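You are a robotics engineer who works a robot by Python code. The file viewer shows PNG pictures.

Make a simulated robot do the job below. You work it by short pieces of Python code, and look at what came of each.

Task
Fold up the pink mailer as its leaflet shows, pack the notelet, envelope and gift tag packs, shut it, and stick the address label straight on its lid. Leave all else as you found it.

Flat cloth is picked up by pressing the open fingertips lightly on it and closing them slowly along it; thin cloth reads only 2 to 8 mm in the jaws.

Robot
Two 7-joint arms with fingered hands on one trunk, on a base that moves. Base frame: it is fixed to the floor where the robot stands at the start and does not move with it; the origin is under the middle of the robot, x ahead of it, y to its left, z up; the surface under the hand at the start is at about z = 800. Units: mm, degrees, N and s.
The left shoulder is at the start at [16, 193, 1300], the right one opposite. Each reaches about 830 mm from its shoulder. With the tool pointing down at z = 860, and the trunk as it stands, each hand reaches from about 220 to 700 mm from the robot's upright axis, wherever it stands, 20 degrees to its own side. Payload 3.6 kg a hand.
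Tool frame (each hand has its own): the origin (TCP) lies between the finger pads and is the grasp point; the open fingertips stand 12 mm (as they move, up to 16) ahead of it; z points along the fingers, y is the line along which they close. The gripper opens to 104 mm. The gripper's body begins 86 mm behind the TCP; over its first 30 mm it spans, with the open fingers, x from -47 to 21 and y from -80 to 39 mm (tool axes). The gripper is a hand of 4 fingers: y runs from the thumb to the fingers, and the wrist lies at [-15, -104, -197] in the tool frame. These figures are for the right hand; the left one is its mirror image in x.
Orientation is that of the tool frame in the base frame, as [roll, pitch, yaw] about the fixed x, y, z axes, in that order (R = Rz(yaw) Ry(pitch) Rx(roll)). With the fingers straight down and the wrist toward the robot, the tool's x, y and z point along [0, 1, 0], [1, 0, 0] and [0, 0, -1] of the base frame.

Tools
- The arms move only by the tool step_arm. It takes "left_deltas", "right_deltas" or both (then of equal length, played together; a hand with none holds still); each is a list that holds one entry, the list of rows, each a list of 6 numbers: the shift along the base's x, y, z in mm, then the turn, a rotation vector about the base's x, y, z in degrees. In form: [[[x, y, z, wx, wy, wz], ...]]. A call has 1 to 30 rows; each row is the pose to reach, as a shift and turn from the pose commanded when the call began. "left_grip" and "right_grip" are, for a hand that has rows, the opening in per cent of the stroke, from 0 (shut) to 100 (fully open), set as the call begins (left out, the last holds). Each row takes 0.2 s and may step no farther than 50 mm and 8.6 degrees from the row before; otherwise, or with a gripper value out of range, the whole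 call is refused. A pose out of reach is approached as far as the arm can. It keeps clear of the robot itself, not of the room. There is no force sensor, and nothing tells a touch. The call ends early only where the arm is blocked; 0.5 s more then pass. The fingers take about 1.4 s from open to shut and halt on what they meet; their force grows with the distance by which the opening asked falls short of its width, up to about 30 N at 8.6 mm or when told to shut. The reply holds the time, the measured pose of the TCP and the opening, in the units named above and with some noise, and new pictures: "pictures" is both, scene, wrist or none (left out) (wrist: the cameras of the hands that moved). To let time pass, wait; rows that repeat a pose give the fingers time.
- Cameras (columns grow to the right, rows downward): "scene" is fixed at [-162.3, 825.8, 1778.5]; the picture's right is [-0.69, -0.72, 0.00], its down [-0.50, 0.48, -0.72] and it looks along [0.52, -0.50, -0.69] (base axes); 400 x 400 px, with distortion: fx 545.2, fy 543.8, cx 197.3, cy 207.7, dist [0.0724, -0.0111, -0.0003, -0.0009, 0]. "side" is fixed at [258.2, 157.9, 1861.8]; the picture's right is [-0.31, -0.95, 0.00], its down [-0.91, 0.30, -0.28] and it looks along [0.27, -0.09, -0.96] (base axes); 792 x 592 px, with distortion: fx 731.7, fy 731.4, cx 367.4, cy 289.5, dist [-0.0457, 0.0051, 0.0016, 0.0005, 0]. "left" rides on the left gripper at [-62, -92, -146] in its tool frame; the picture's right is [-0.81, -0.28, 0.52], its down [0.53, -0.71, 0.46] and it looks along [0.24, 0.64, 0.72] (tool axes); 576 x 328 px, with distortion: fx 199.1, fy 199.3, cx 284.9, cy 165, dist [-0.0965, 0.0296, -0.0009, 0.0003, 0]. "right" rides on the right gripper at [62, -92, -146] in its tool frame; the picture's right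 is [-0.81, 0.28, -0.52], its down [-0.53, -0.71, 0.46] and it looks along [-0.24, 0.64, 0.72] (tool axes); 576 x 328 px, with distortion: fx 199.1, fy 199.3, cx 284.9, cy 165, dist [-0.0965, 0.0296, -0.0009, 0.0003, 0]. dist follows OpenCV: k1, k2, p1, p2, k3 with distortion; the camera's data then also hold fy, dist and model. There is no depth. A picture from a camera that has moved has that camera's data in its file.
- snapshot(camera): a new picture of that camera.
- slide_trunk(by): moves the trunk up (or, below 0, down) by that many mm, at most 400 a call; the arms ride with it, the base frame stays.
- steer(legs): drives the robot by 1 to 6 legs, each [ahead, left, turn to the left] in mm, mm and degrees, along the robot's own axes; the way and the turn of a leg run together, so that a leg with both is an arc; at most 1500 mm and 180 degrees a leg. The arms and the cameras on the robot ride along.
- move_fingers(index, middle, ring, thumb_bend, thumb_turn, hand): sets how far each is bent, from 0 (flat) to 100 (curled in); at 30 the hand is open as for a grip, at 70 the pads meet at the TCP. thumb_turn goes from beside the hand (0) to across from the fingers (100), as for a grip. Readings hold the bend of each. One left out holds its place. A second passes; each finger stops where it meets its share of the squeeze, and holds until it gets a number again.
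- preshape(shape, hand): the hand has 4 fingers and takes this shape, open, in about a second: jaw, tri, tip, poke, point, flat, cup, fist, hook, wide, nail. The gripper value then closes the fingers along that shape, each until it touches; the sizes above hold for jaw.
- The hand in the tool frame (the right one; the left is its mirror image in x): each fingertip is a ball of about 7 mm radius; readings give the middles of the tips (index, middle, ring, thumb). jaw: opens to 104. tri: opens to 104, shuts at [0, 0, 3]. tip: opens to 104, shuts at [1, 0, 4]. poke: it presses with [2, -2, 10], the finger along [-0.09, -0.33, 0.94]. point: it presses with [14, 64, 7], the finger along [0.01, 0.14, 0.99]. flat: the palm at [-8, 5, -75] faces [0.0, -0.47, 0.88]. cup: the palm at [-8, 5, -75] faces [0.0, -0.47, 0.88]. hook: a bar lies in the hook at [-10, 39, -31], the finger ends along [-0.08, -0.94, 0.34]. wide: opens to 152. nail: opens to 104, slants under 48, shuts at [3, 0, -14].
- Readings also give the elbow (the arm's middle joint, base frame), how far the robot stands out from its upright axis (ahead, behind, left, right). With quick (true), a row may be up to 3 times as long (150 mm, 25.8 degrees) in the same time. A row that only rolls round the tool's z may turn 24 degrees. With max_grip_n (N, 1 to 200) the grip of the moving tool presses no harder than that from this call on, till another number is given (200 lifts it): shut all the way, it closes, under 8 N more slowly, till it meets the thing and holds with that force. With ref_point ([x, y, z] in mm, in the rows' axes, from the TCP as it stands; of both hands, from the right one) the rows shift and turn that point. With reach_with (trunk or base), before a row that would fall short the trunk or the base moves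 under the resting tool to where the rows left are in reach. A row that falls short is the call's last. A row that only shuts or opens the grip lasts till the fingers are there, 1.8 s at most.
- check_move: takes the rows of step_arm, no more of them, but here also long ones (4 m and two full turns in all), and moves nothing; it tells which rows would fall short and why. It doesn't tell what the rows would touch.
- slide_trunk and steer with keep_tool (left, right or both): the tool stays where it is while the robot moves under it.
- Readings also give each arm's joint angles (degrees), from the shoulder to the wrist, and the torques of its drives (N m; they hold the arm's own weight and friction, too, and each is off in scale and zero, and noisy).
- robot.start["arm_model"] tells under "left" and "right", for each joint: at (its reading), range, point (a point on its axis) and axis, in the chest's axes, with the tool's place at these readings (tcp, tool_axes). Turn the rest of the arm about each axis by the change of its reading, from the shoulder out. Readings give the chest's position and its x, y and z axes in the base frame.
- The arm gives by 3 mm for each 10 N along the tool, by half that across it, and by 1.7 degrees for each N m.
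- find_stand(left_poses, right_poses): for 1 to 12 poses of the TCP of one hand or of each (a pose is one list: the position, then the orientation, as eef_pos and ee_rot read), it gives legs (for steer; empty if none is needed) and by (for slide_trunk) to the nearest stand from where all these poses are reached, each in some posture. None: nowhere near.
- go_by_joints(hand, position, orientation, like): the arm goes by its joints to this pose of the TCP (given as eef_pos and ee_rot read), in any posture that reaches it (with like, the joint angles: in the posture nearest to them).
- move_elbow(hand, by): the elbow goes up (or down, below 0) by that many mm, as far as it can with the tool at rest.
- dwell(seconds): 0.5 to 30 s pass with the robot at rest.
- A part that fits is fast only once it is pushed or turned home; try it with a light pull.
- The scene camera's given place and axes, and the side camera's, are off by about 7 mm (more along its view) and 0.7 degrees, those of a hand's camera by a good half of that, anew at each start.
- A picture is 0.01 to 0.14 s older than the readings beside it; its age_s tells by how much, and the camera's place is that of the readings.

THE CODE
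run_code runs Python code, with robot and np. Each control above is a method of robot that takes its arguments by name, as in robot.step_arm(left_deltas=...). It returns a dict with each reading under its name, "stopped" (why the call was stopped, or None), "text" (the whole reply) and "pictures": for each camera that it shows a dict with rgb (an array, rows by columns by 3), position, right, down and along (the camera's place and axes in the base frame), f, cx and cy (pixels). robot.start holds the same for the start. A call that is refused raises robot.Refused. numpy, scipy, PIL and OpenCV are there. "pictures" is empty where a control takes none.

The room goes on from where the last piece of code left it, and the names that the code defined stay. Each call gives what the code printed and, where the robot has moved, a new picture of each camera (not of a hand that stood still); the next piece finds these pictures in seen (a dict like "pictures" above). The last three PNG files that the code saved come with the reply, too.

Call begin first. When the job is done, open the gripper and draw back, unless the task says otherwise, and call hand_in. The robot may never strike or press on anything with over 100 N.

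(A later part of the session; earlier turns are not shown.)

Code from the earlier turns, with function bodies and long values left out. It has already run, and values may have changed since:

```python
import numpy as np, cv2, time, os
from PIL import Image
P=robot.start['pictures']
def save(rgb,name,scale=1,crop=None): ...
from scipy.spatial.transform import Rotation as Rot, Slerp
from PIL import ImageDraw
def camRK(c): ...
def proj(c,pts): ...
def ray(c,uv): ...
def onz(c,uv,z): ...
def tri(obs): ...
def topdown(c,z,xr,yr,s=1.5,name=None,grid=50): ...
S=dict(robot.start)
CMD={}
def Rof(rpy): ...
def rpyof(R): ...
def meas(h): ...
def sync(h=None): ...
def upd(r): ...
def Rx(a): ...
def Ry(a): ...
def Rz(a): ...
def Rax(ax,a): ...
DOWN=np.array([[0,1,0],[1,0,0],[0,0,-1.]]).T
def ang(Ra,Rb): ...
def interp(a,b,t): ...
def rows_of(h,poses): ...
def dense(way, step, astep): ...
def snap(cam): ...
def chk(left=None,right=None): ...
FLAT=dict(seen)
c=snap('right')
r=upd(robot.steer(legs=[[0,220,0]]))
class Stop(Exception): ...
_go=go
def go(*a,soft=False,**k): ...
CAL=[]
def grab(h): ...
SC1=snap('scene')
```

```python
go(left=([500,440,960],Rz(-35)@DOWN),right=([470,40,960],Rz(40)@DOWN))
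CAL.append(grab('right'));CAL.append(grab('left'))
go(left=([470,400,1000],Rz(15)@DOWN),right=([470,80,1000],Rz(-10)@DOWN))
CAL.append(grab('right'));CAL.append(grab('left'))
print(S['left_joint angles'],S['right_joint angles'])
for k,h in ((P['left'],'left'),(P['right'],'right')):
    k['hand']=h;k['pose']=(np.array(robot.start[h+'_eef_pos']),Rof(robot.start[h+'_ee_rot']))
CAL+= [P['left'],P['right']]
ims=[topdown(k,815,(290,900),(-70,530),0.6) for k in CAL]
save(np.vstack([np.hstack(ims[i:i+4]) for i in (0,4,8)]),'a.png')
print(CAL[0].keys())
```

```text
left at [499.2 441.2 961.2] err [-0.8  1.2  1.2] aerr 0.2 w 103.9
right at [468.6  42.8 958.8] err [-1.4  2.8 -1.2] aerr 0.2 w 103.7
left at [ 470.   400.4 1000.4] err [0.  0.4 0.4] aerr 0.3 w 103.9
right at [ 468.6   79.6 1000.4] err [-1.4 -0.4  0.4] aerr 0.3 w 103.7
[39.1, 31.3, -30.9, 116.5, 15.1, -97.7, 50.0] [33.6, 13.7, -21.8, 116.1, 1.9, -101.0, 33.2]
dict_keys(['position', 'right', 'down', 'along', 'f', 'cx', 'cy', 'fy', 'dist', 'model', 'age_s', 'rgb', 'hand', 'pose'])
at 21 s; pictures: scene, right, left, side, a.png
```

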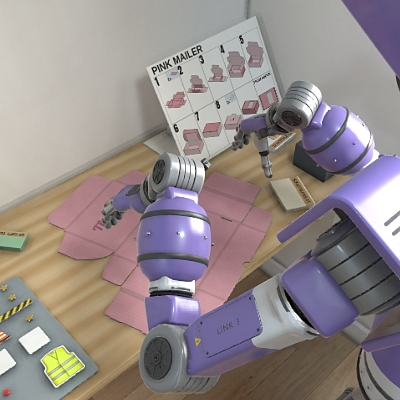

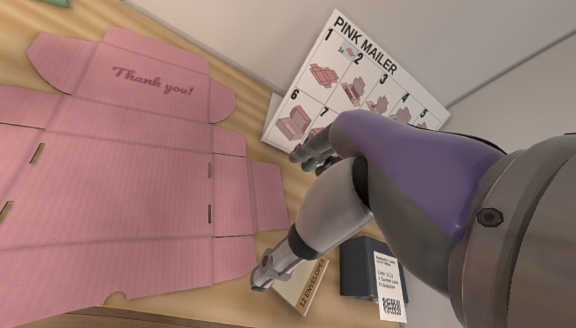

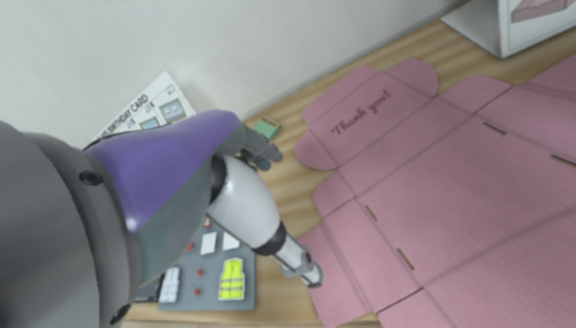

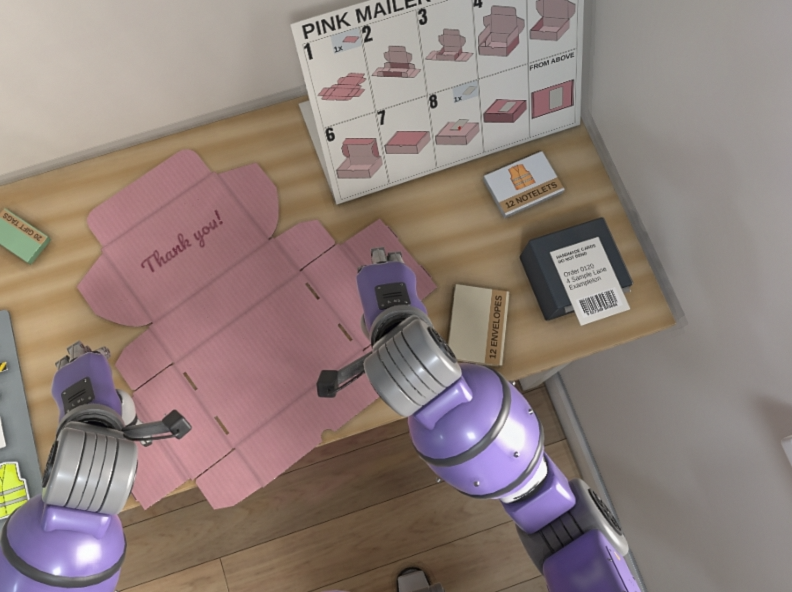

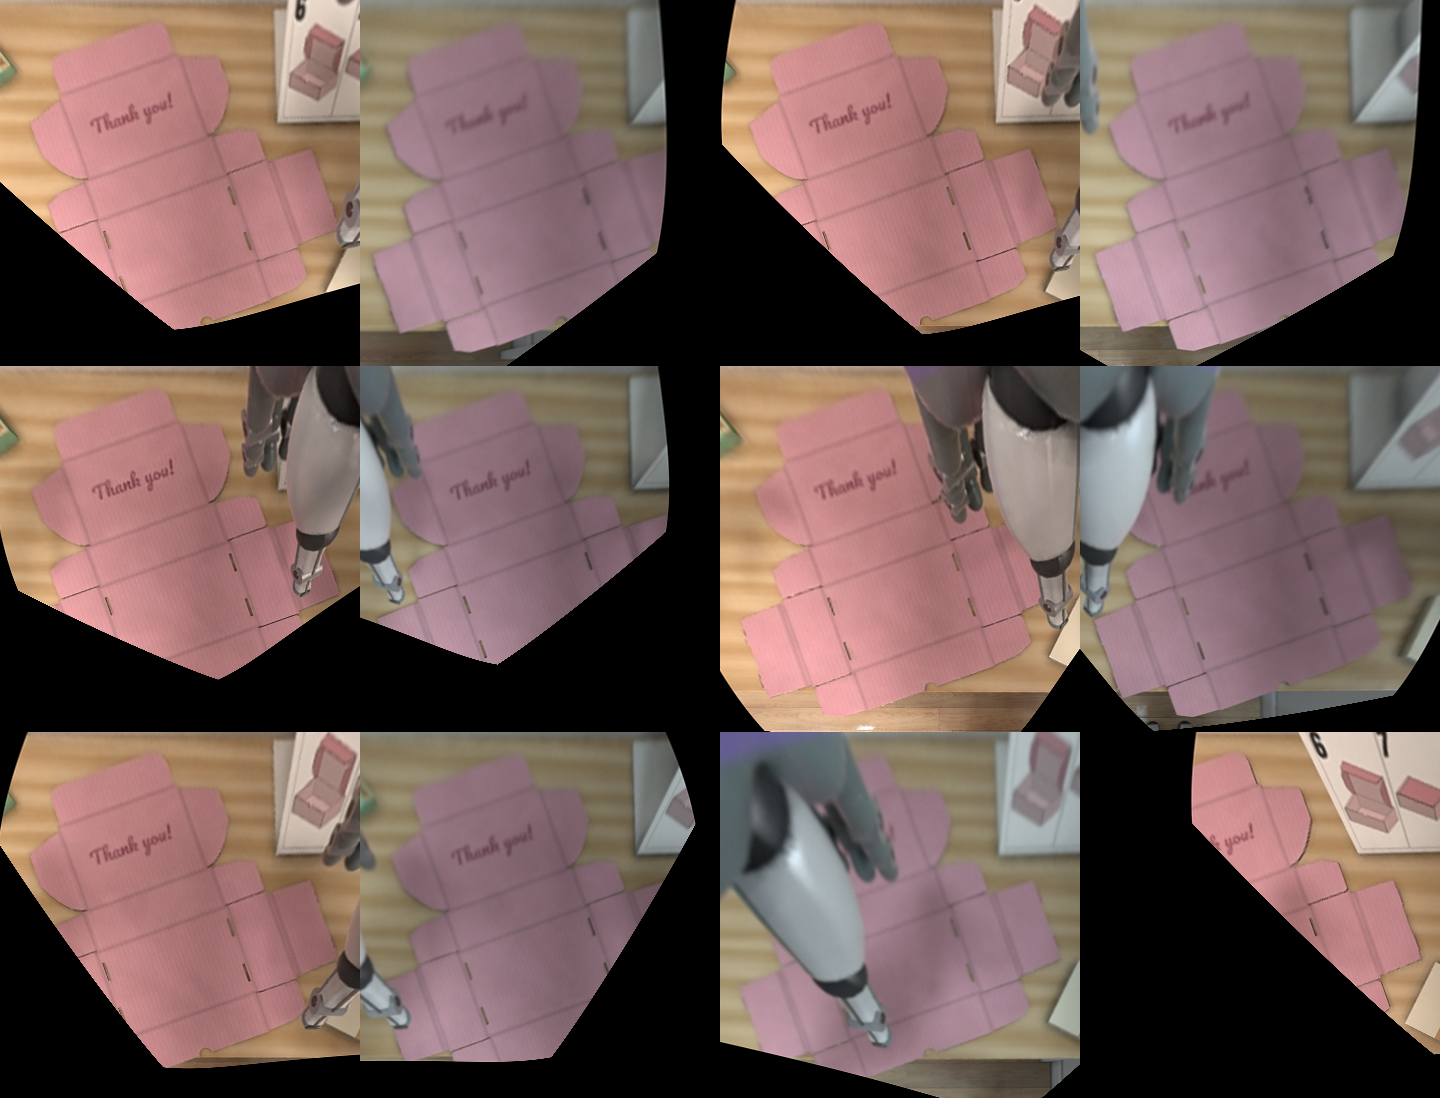

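```python
from scipy.optimize import least_squares
# feature points picked on the z=802 map of the side view (2 px/mm, x 900..290, y 530..-70)
px=dict(sLb=(361,789),sLf=(415,941),sRb=(782,640),sRf=(836,791),T=(335,405),nk=(440,368),you=(560,325),
 cLb=(325,722),cRb=(768,566),cLf=(433,1017),cRf=(871,861),oLb=(198,766),oRb=(892,518),oLf=(304,1063),oRf=(1003,816),
 wL=(103,402),wR=(738,174),tL=(185,180),tR=(535,57),iLb=(56,834),iLf=(150,1100),iRb=(1050,482),iRf=(1143,746),
 eLb=(161,672),eRb=(864,422),eLf=(336,1160),eRf=(1036,908),hL=(292,585),hR=(708,437),nL=(203,305),nR=(600,165),notch=(697,1055))
side=FLAT['side'];ZM=815.
FP={}
for k,(u,v) in px.items():
    X=np.array([900-v/2,530-u/2,802]);uv=proj(side,X);FP[k]=onz(side,uv,ZM)[0]
def patch(c,X,half,s=2):
    g=np.arange(-half,half+1e-6,1/s);A,B=np.meshgrid(g,g,indexing='ij')
    uv=proj(c,np.stack([X[0]+A,X[1]+B,np.full_like(A,X[2])],-1)).astype(np.float32)
    H,W=c['rgb'].shape[:2]
    ok=np.isfinite(uv).all() and uv[...,0].min()>1 and uv[...,0].max()<W-2 and uv[...,1].min()>1 and uv[...,1].max()<H-2
    if not ok: return None
    im=cv2.remap(c['rgb'].astype(np.float32),uv[...,0],uv[...,1],cv2.INTER_CUBIC)
    L=np.log(np.maximum(im,5))
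    f=np.dstack([L.mean(2),3*(L[...,2]-L[...,1])]).astype(np.float32)
    return cv2.GaussianBlur(f,(0,0),2)-cv2.GaussianBlur(f,(0,0),16)
def match(c,X,ref,half=16,sr=12):
    im=patch(c,X,half+sr)
    if im is None: return None
    R=cv2.matchTemplate(im,ref,cv2.TM_CCOEFF_NORMED)
    i,j=np.unravel_index(R.argmax(),R.shape)
    if i in(0,R.shape[0]-1) or j in(0,R.shape[1]-1): return None
    di=0.5*(R[i-1,j]-R[i+1,j])/(R[i-1,j]-2*R[i,j]+R[i+1,j]);dj=0.5*(R[i,j-1]-R[i,j+1])/(R[i,j-1]-2*R[i,j]+R[i,j+1])
    return X+np.array([(i+di)/2-sr,(j+dj)/2-sr,0]),R[i,j]
ALL=[dict(side,hand='side'),dict(P['scene'],hand='scene'),dict(SC1,hand='scene')]+CAL
OBS=[]
for k,X in FP.items():
    ref=patch(side,X,16)
    for i,c in enumerate(ALL):
        m=match(c,X,ref,sr=14 if c['hand']=='scene' else 10)
        if m and m[1]>0.72: OBS.append((i,k,proj(c,m[0])))
print(len(OBS),np.bincount([o[0] for o in OBS]))
def corr(c,q):
    R,K,d,p=camRK(c);R2=Rot.from_rotvec(np.radians(q[3:])).as_matrix()@R
    o=dict(c);o['position']=p+R.T@q[:3];o['right'],o['down'],o['along']=R2;return o
names=['side','scene','left','right'];keys=[k for k in FP if sum(o[1]==k for o in OBS)>=3]
def res(v):
    Q={n:v[6*i:6*i+6] for i,n in enumerate(names)};Xs=v[24:24+3*len(keys)].reshape(-1,3);E=v[24+3*len(keys):].reshape(-1,6)
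    out=[]
    for i,c in enumerate(ALL):
        cc=corr(c,Q[c['hand']]+(E[i] if i>2 else 0))
        ob=[o for o in OBS if o[0]==i and o[1] in keys]
        if ob: out.append(((proj(cc,Xs[[keys.index(o[1]) for o in ob]])-np.array([o[2] for o in ob]))/0.4).ravel())
    for n in names: out.append(Q[n]/(np.array([5,5,8,.5,.5,.5]) if n in('side','scene') else np.array([3,3,4,.3,.3,.3])))
    out.append((E/np.array([.4,.4,.4,.1,.1,.1])).ravel())
    return np.concatenate(out)
v0=np.r_[np.zeros(24),np.array([FP[k] for k in keys]).ravel(),np.zeros(6*len(ALL))]
sol=least_squares(res,v0,loss='soft_l1')
v=sol.x;QC={n:v[6*i:6*i+6] for i,n in enumerate(names)}
print({n:q.round(2) for n,q in QC.items()},np.median(abs(sol.fun)))
XF=dict(zip(keys,v[24:24+3*len(keys)].reshape(-1,3)))
for k in keys: print(k,XF[k].round(1),sum(o[1]==k for o in OBS))
```

```text
274 [32 26 19 22  0 21 17 20 11 28 10 19 21 18 10]
{'side': array([-1.71, -2.34, -4.19, -0.01,  0.14,  0.05]), 'scene': array([-3.62, -3.56,  3.73,  0.38,  0.67,  0.43]), 'left': array([-2.52, -0.35,  5.85, -0.06, -0.22, -0.08]), 'right': array([ 1.03, -1.56,  7.59,  0.06, -0.02,  0.16])} 0.16885024765226575
sLb [508.2 353.8 804.1] 9
sLf [432.2 326.6 803.9] 7
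sRb [583.3 142.9 804. ] 10
sRf [507.4 115.6 804.2] 9
T [700.9 367.2 804.7] 10
nk [719.4 314.6 804.5] 10
you [740.8 254.5 804.7] 10
cLb [542.1 372.  803.7] 9
cRb [620.2 149.9 804.5] 11
cLf [393.9 317.6 803.7] 8
cRf [472.5  97.8 803.6] 8
oLb [519.9 435.8 803.6] 8
oRb [644.4  87.5 804.5] 11
oLf [371.  382.5 803.1] 5
oRf [495.1  31.7 803.4] 7
wL [702.3 483.3 804.4] 10
wR [816.2 165.4 805.4] 11
tL [813.1 442.5 805.1] 10
tR [874.7 266.  805.3] 14
iLb [485.4 507.1 804.1] 7
iLf [352.5 459.4 803.2] 4
iRb [662.5   8.8 805. ] 7
iRf [530.5 -38.2 804. ] 5
eLb [567.  454.4 804.1] 8
eRb [692.3 102.  804.8] 10
eLf [322.5 366.2 802.6] 3
eRf [448.8  15.  803.9] 6
hL [610.8 388.9 803.7] 11
hR [684.9 180.1 804.7] 10
nL [750.7 433.4 804.2] 9
nR [821.  234.2 804.6] 12
notch [374.9 185.4 802.7] 5
at 21 s; pictures: none, as the robot has not moved
```

```python
def fix(c,n): 
    o=corr(c,QC[n]);o['hand']=n;return o
def cam(n):
    r=robot.snapshot(camera=n);return fix(r['pictures'][n],n)
C0=np.mean([XF[k] for k in('sLb','sLf','sRb','sRf')],0)
d1=XF['sLb']-XF['sLf']+XF['sRb']-XF['sRf'];d2=XF['iLb']+XF['iLf']-XF['iRb']-XF['iRf']
print(C0,np.degrees(np.arctan2(d1[1],d1[0])),np.degrees(np.arctan2(-d2[0],d2[1])))
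TH0=np.degrees(np.arctan2(-d2[0],d2[1]))
def planeview(c,O,ex,ey,xr,yr,s=2,name=None,grid=20):
    # picture up = ex, picture left = ey
    xs=np.arange(xr[1],xr[0],-1/s);ys=np.arange(yr[1],yr[0],-1/s)
    X,Y=np.meshgrid(xs,ys,indexing='ij')
    W=np.array(O)+X[...,None]*np.array(ex)+Y[...,None]*np.array(ey)
    uv=np.nan_to_num(proj(c,W).astype(np.float32),nan=-10)
    im=cv2.remap(np.ascontiguousarray(c['rgb']),uv[...,0],uv[...,1],cv2.INTER_CUBIC)
    if name:
        I=Image.fromarray(im);D=ImageDraw.Draw(I,'RGBA')
        if grid:
            for x in range(int(np.ceil(xr[0]/grid))*grid,int(xr[1])+1,grid):
                r=(xr[1]-x)*s;D.line([(0,r),(I.width,r)],fill=(0,0,255,28));D.text((2,r-11),str(x),fill=(0,0,255,255))
            for y in range(int(np.ceil(yr[0]/grid))*grid,int(yr[1])+1,grid):
                r=(yr[1]-y)*s;D.line([(r,0),(r,I.height)],fill=(0,0,255,28));D.text((r+2,2),str(y),fill=(0,0,255,255))
        I.save(name)
    return im
Rb=Rz(TH0)
planeview(fix(side,'side'),C0,Rb[:,0],Rb[:,1],(-160,370),(-280,280),2.4,'a.png')
planeview(fix(CAL[6],'right'),C0,Rb[:,0],Rb[:,1],(-160,180),(-40,280),4,'b.png')
planeview(fix(CAL[8],'right'),C0,Rb[:,0],Rb[:,1],(-160,180),(-280,40),4,'c.png')
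for k in keys: print(k,(Rb.T@(XF[k]-C0)).round(1),end='; ')
```

```text
[507.76467901 234.71750593 804.05436224] 19.6987486862644 19.62887786053977
sLb [ 40.4 112.    0. ]; sLf [-4.03e+01  1.12e+02 -1.00e-01]; sRb [ 4.030e+01 -1.119e+02 -1.000e-01]; sRf [ -40.4 -112.1    0.2]; T [226.4  59.9   0.6]; nk [226.2   4.1   0.4]; you [226.2 -59.7   0.7]; cLb [ 78.4 117.7  -0.4]; cRb [  77.4 -117.6    0.4]; cLf [-79.5 116.3  -0.3]; cRf [ -79.2 -117.1   -0.5]; oLb [ 78.9 185.3  -0.4]; oRb [  79.2 -184.6    0.4]; oLf [-79.2 185.2  -0.9]; oRf [ -80.1 -187.    -0.6]; wL [266.7 168.8   0.3]; wR [ 267.2 -168.9    1.3]; tL [357.4  93.1   1.1]; tR [356.2 -93.8   1.3]; iLb [ 70.4 264.    0. ]; iLf [-70.8 263.8  -0.8]; iRb [  69.9 -264.8    1. ]; iRf [ -70.3 -264.7   -0. ]; eLb [129.6 187.    0. ]; eRb [ 129.2 -187.     0.8]; eLf [-130.3  186.1   -1.5]; eRf [-1.294e+02 -1.872e+02 -1.000e-01]; hL [148.9 110.6  -0.4]; hR [ 148.4 -110.9    0.6]; nL [2.955e+02 1.056e+02 1.000e-01]; nR [ 294.9 -105.7    0.5]; notch [-141.7   -1.9   -1.4];
at 21 s; pictures: a.png, b.png, c.png
```

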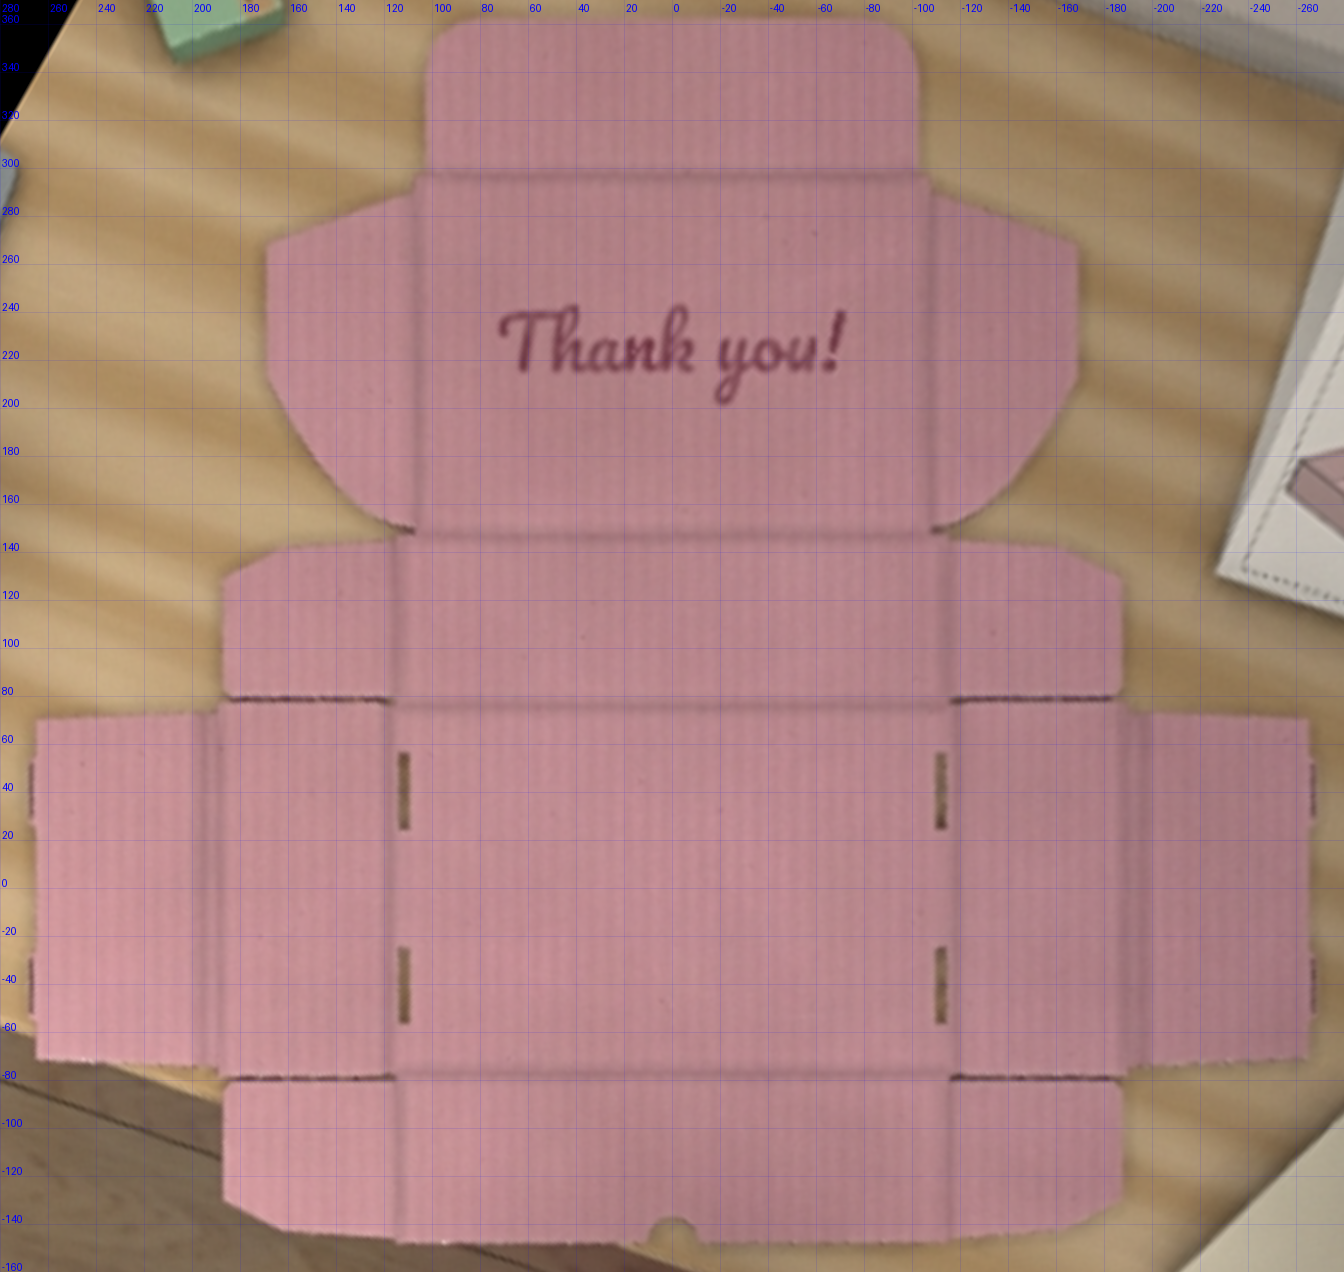

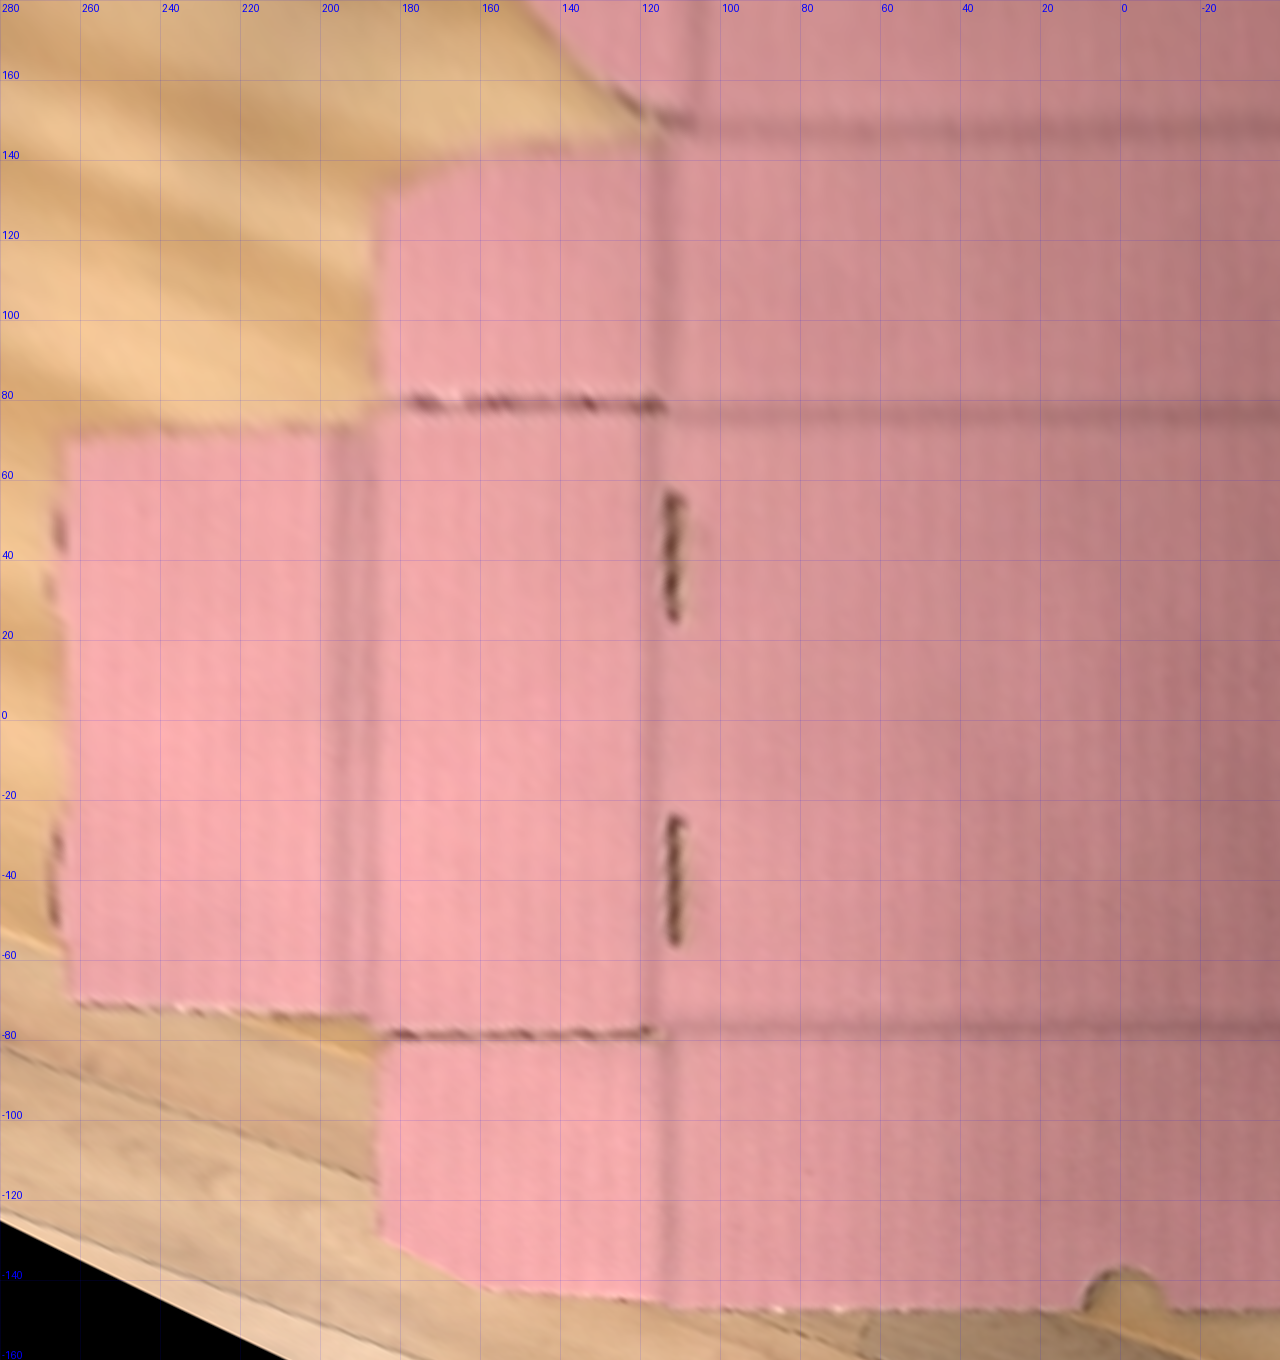

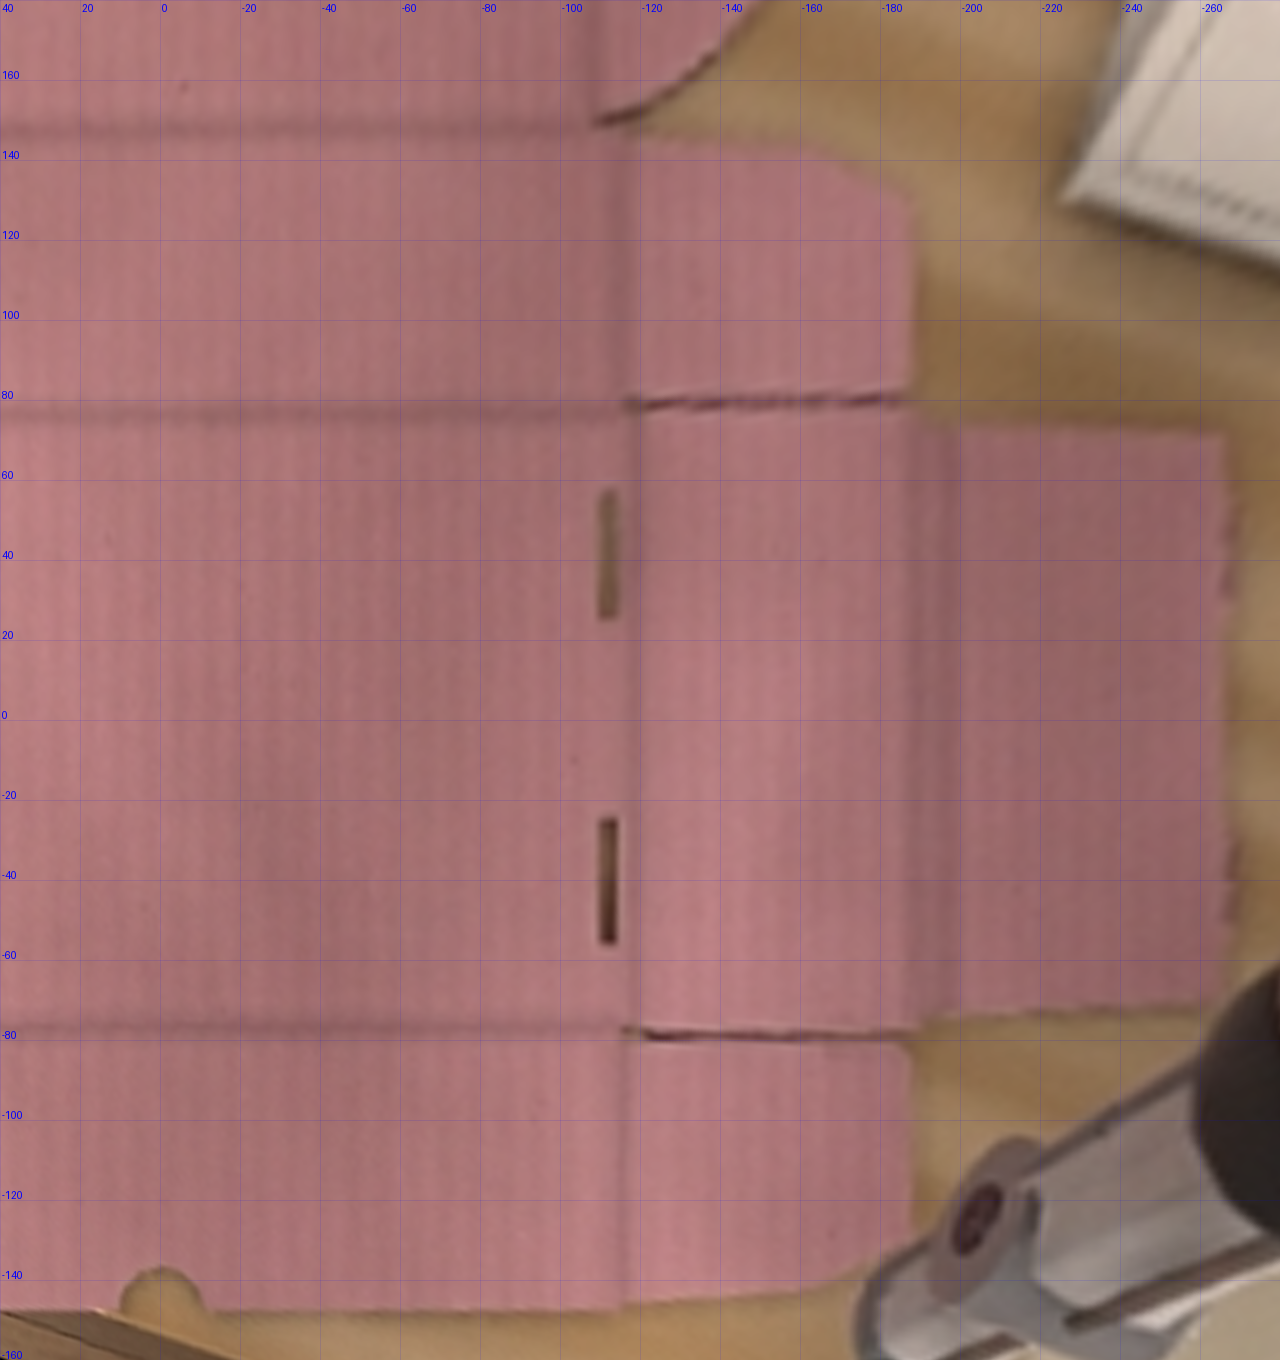

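```python
go(left=([520,300,960],DOWN),right=([540,20,900],Rz(25)@Rx(20)@DOWN))
ims=[];SH={}
for sh in ['jaw','tip','poke','point','flat','hook','nail','fist']:
    r=upd(robot.preshape(shape=sh,hand='left'));c=cam('right');SH[sh]=(c,meas('left'),r['left_fingertips'])
    print(sh,r['left_bend'],r['left_fingertips'],r['left_width'])
    p,R=meas('left')
    ims.append(planeview(c,p,-R[:,2],-R[:,1],(-40,200),(-130,110),1.5))
save(np.vstack([np.hstack(ims[:4]),np.hstack(ims[4:])]),'a.png')
upd(robot.preshape(shape='jaw',hand='left'))
```

```text
left at [518.9 300.6 960.1] err [-1.1  0.6  0.1] aerr 0.2 w 103.9
right at [540.   21.4 901.8] err [0.  1.4 1.8] aerr 0.2 w 103.7
jaw [30.0, 30.0, 30.0, 30.0, 97.0] [[-6.1, 58.2, 3.5], [11.4, 59.2, 4.0], [27.3, 59.8, -0.4], [0.0, -59.2, 2.4]] 103.9
tip [31.0, 90.0, 93.0, 30.0, 97.0] [[-0.1, 57.5, 1.9], [8.5, -2.6, -42.0], [24.8, -6.9, -52.4], [0.0, -59.2, 2.4]] 97.7
poke [67.0, 89.0, 92.0, 100.0, 94.0] [[-2.0, 6.5, 4.7], [9.0, -3.8, -41.0], [25.7, -6.9, -51.7], [-10.6, 0.9, -38.9]] 0.0
point [27.0, 97.0, 97.0, 100.0, 58.0] [[-14.4, 65.0, -1.1], [9.4, -8.2, -51.7], [24.9, -10.2, -58.5], [-18.1, 34.1, -28.2]] 0.0
flat [3.0, 3.0, 5.0, 33.0, 15.0] [[-12.8, 93.5, -20.9], [11.2, 101.9, -15.7], [31.5, 92.1, -18.2], [-41.3, 56.6, -47.0]] 95.8
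hook [58.0, 50.0, 54.0, 76.0, 11.0] [[-8.2, 33.7, -16.5], [10.8, 38.5, -8.6], [28.9, 35.3, -14.8], [-46.8, 50.5, -42.7]] 40.2
nail [31.0, 92.0, 92.0, 32.0, 92.0] [[0.3, 56.9, 3.1], [8.8, -3.4, -44.8], [25.6, -6.0, -50.5], [-7.7, -53.6, 3.6]] 94.4
fist [97.0, 96.0, 96.0, 86.0, 65.0] [[-5.8, -5.7, -53.9], [9.5, -7.7, -51.0], [25.6, -10.8, -56.2], [-20.1, 20.1, -20.0]] 0.0
at 34 s; pictures: scene, right, left, side, a.png
```

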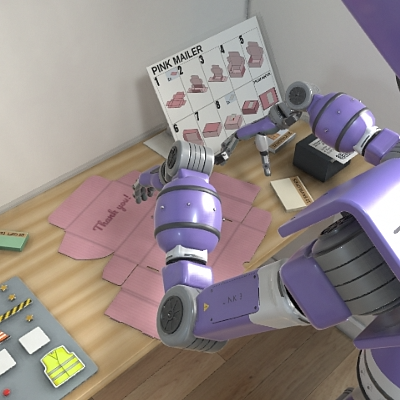

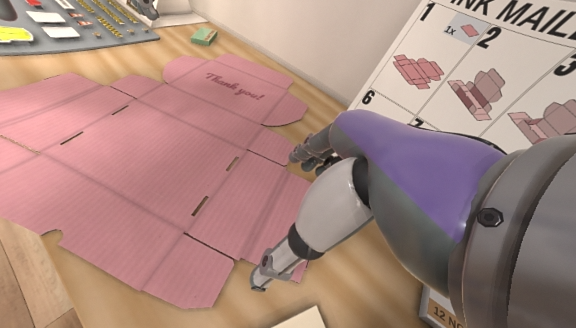

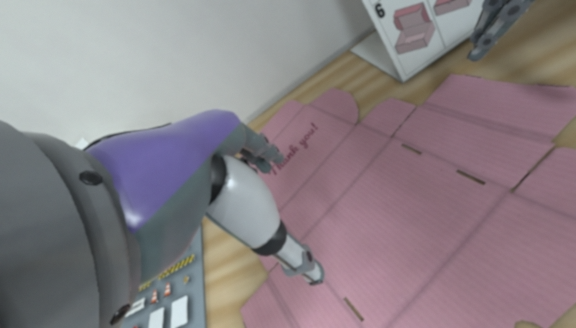

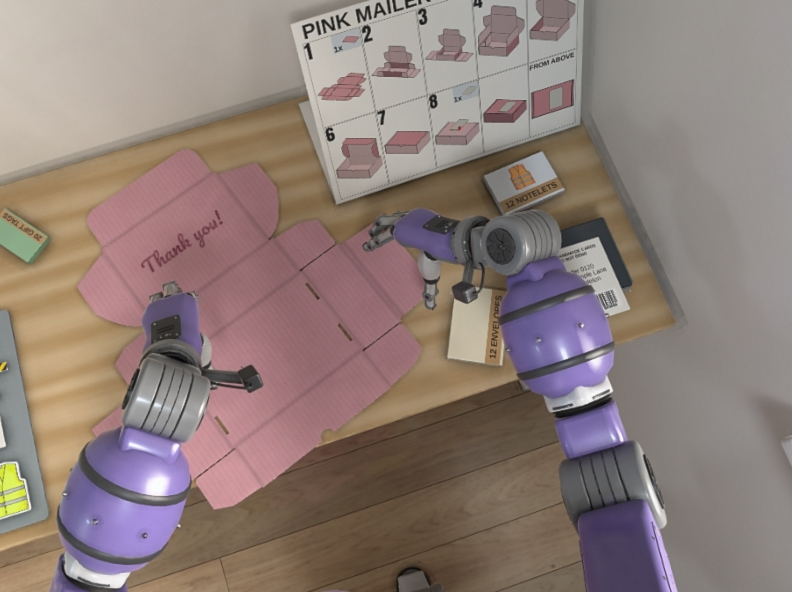

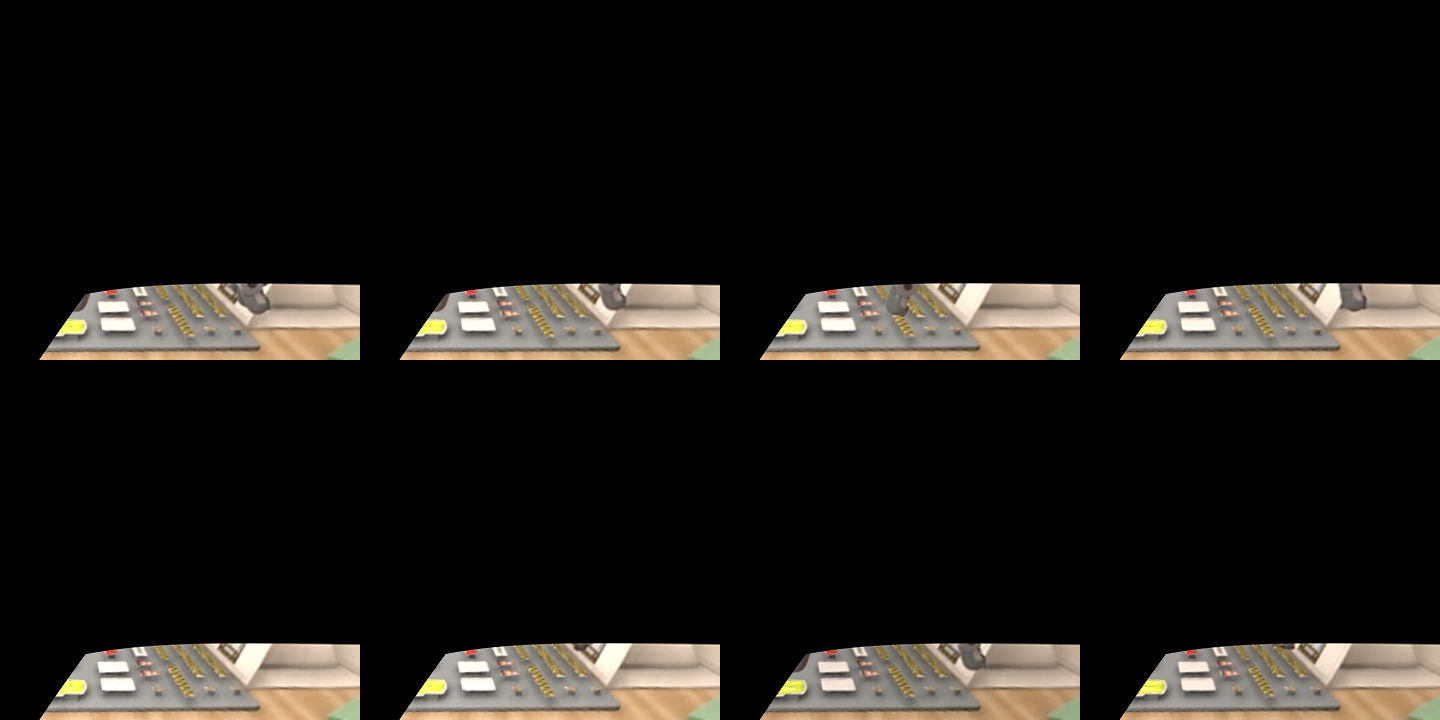

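```python
MOUNT={}
for h,i in(('right',6),('left',7)):
    c=fix(CAL[i],h);p,R=CAL[i]['pose']
    MOUNT[h]=dict(c,position=R.T@(c['position']-p),right=R.T@c['right'],down=R.T@c['down'],along=R.T@c['along'])
def camat(h,pose):
    p,R=pose;m=MOUNT[h]
    return dict(m,position=np.array(p)+R@m['position'],right=R@m['right'],down=R@m['down'],along=R@m['along'])
LP=(np.array([560,330,860.]),DOWN)
pts=LP[0]+np.array([[0,0,0],[0,110,-20],[0,-70,0],[0,-104,-197],[0,30,-120]])@DOWN.T
for yaw in(40,50,60):
  for pit in (20,30,40):
    RP=([560,130,1020],Rz(yaw)@Ry(-pit)@DOWN);c=camat('right',RP)
    print(yaw,pit,c['position'].round(),proj(c,pts).round().tolist())
```

```text
40 20 [ 423.   92. 1126.] [[159.0, 161.0], [219.0, 153.0], [107.0, 163.0], [86.0, -5.0], [202.0, 106.0]]
40 30 [ 410.   82. 1101.] [[144.0, 179.0], [206.0, 171.0], [88.0, 180.0], [93.0, 9.0], [193.0, 121.0]]
40 40 [ 401.   74. 1075.] [[128.0, 198.0], [194.0, 191.0], [63.0, 197.0], [96.0, 22.0], [183.0, 136.0]]
50 20 [ 431.   69. 1126.] [[180.0, 162.0], [236.0, 160.0], [134.0, 158.0], [138.0, 15.0], [224.0, 113.0]]
50 30 [ 421.   57. 1101.] [[166.0, 180.0], [224.0, 179.0], [118.0, 175.0], [138.0, 31.0], [214.0, 129.0]]
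50 40 [ 413.   47. 1075.] [[151.0, 199.0], [212.0, 198.0], [99.0, 193.0], [136.0, 46.0], [203.0, 145.0]]
60 20 [ 444.   48. 1126.] [[199.0, 165.0], [253.0, 169.0], [158.0, 156.0], [175.0, 30.0], [243.0, 121.0]]
60 30 [ 436.   33. 1101.] [[186.0, 183.0], [241.0, 187.0], [144.0, 174.0], [171.0, 47.0], [232.0, 137.0]]
60 40 [ 430.   23. 1075.] [[172.0, 203.0], [229.0, 207.0], [127.0, 193.0], [166.0, 64.0], [222.0, 153.0]]
at 34 s; pictures: none, as the robot has not moved
```

```python
go(right=([560,100,1000],Rz(50)@Ry(-30)@DOWN))
go(left=([560,330,860.],DOWN))
print(S['right_joint angles'],S['left_joint angles'])
ims=[]
def handview():
    c=cam('right');p,R=meas('left')
    im=planeview(c,p,-R[:,2],-R[:,1],(-30,210),(-130,140),1.4,'t.png');return np.array(Image.open('t.png'))
for sh in ['jaw','tip','poke','point','flat','hook','nail']:
    r=upd(robot.preshape(shape=sh,hand='left'));ims.append(handview())
go(left=CMD['left'],lg=20,hold=6);ims.append(handview());print('nail20',S['left_fingertips'],S['left_bend'],S['left_width'])
go(left=CMD['left'],lg=0,hold=6);ims.append(handview());print('nail0',S['left_fingertips'],S['left_bend'])
upd(robot.preshape(shape='jaw',hand='left'))
for g in(60,30,0):
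    go(left=CMD['left'],lg=g,hold=6);ims.append(handview());print('jaw',g,S['left_fingertips'],S['left_bend'],S['left_width'])
os.remove('t.png')
save(np.vstack([np.hstack(ims[i:i+4]) for i in(0,4,8)]),'a.png')
```

```text
right at [ 558.8  101.4 1000.4] err [-1.2  1.4  0.4] aerr 0.5 w 103.7
left at [559.4 331.8 858.2] err [-0.6  1.8 -1.8] aerr 0.3 w 99.0
[35.7, 19.4, -7.7, 87.3, 68.1, -60.0, -47.4] [44.7, 18.3, -42.1, 76.3, 13.6, -62.4, 37.4]
left at [560.5 331.  858. ] err [ 0.5  1.  -2. ] aerr 0.2 w 21.0
nail20 [[-3.1, 17.2, -14.1], [8.5, -4.8, -47.2], [25.6, -7.1, -55.4], [-2.5, -17.6, -14.9]] [72.0, 93.0, 95.0, 50.0, 100.0] 21.0
left at [560.5 331.  858. ] err [ 0.5  1.  -2. ] aerr 0.2 w 0.1
nail0 [[-4.6, 3.4, -13.4], [8.3, -3.6, -57.5], [24.6, -6.1, -64.9], [-2.5, -6.5, -15.1]] [77.0, 100.0, 100.0, 51.0, 100.0]
left at [560.5 331.  858. ] err [ 0.5  1.  -2. ] aerr 0.2 w 61.7
jaw 60 [[-6.5, 38.0, 3.9], [10.3, 38.0, 3.9], [27.2, 38.8, -0.1], [-0.1, -39.5, 2.8]] [46.0, 46.0, 46.0, 47.0, 100.0] 61.7
left at [560.5 331.  858. ] err [ 0.5  1.  -2. ] aerr 0.2 w 31.2
jaw 30 [[-6.1, 22.5, 4.1], [10.6, 22.8, 3.9], [26.3, 22.8, 0.4], [0.2, -23.2, 3.0]] [58.0, 58.0, 58.0, 58.0, 100.0] 31.2
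left at [560.5 331.  858. ] err [ 0.5  1.  -2. ] aerr 0.2 w 0.0
jaw 0 [[-7.9, 2.2, 4.6], [10.9, 2.5, 4.3], [26.8, 3.5, 1.0], [1.2, 2.3, 0.5]] [71.0, 71.0, 71.0, 70.0, 100.0] 0.0
at 62 s; pictures: scene, right, left, side, a.png
```

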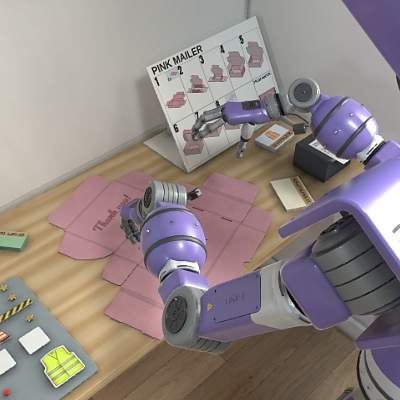

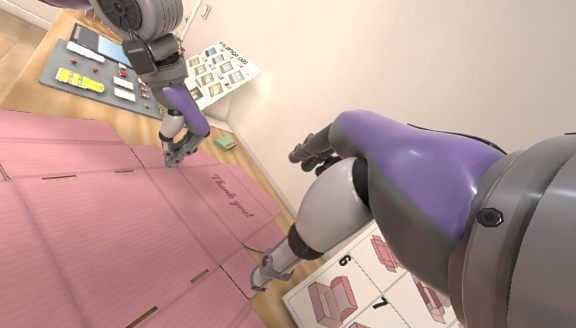

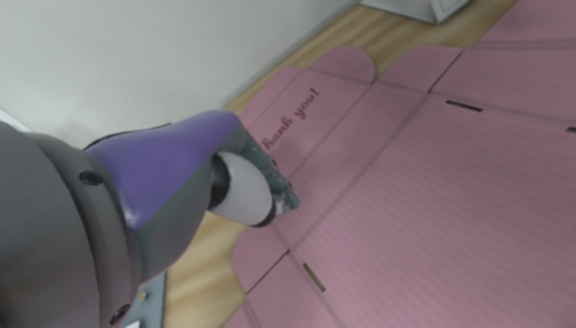

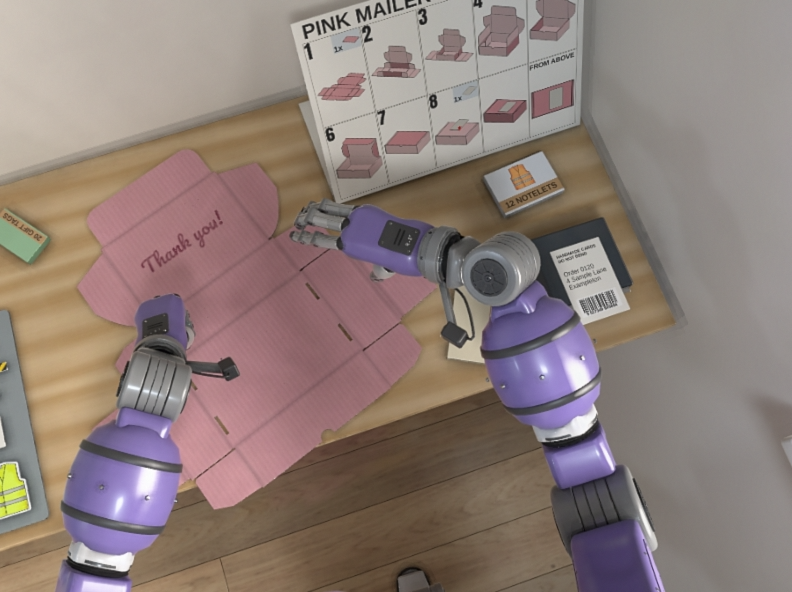

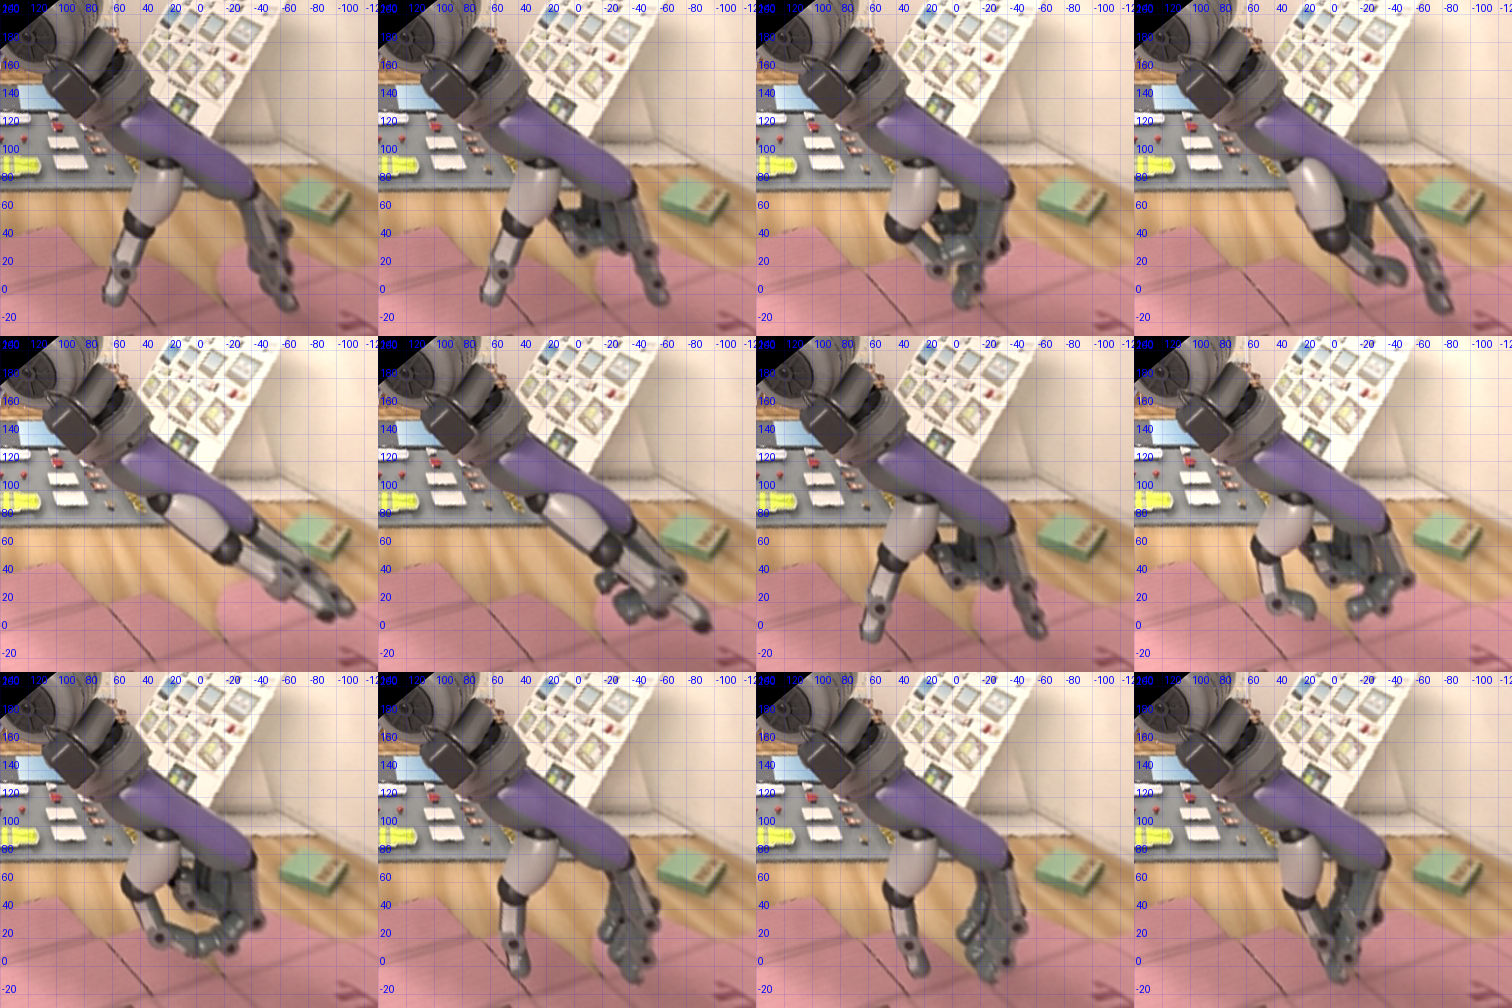

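```python
def tips(h):
    p,R=meas(h);return p+np.array(S[h+'_fingertips'])@R.T
def shape(h,s):
    r=upd(robot.preshape(shape=s,hand=h));return r
go(left=([560,330,880.],DOWN),lg=100)
shape('left','poke')
RL=Rz(-30)@DOWN
go(left=([480,305,835.],RL))
for z in (824,821,819,817,816,815,814,813,812,811):
    go(left=([480,305,z],RL),quiet=True,hold=1)
    print(z,S['left_eef_pos'],S['left_fingertips'][0],'tipz %.1f'%tips('left')[0][2],S['left_joint torques'])
go(left=([480,305,835.],RL))
```

```text
left at [559.3 331.4 879.4] err [-0.7  1.4 -0.6] aerr 0.1 w 98.2
left at [479.8 306.5 834.3] err [-0.2  1.5 -0.7] aerr 0.2 w 0.0
824 [480.4, 305.5, 823.6] [-2.5, 0.4, 3.0] tipz 820.6 [11.73, 2.24, 3.69, 4.7, -0.19, 0.93, -0.02]
821 [480.1, 306.2, 820.5] [-2.5, 0.4, 3.0] tipz 817.5 [11.86, 1.52, 3.5, 4.31, -0.01, 0.98, -0.1]
819 [480.2, 306.2, 817.2] [-2.5, 0.4, 3.0] tipz 814.2 [11.82, 1.8, 3.08, 4.53, -0.14, 0.95, -0.11]
817 [480.6, 306.3, 816.9] [-2.5, 0.4, 3.0] tipz 813.9 [11.91, 2.05, 3.06, 4.68, -0.23, 0.81, -0.03]
816 [479.9, 306.4, 816.1] [-2.5, 0.4, 3.0] tipz 813.1 [12.0, 1.8, 3.4, 4.39, -0.12, 0.88, -0.08]
815 [479.2, 305.3, 813.5] [-2.5, 0.4, 3.0] tipz 810.5 [11.94, 1.9, 3.5, 4.7, -0.06, 0.86, -0.06]
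814 [479.4, 305.1, 813.3] [-2.5, 0.4, 3.0] tipz 810.3 [11.04, 2.4, 3.02, 3.89, 0.01, 0.47, -0.11]
813 [480.5, 305.6, 813.0] [-2.5, 0.4, 3.0] tipz 810.0 [9.81, 2.27, 2.61, 3.09, -0.01, 0.19, -0.15]
812 [481.0, 305.3, 812.8] [-1.9, -0.3, 3.5] tipz 809.3 [8.59, 1.53, 1.45, 3.0, 0.25, -0.09, -0.06]
811 [481.7, 305.8, 814.0] [-3.0, 0.7, 1.9] tipz 812.1 [8.01, 2.23, 1.37, 2.65, 0.24, -0.4, -0.15]
left at [479.5 306.5 833.6] err [-0.5  1.5 -1.4] aerr 0.1 w 0.0
at 72 s; pictures: scene, left, side
```

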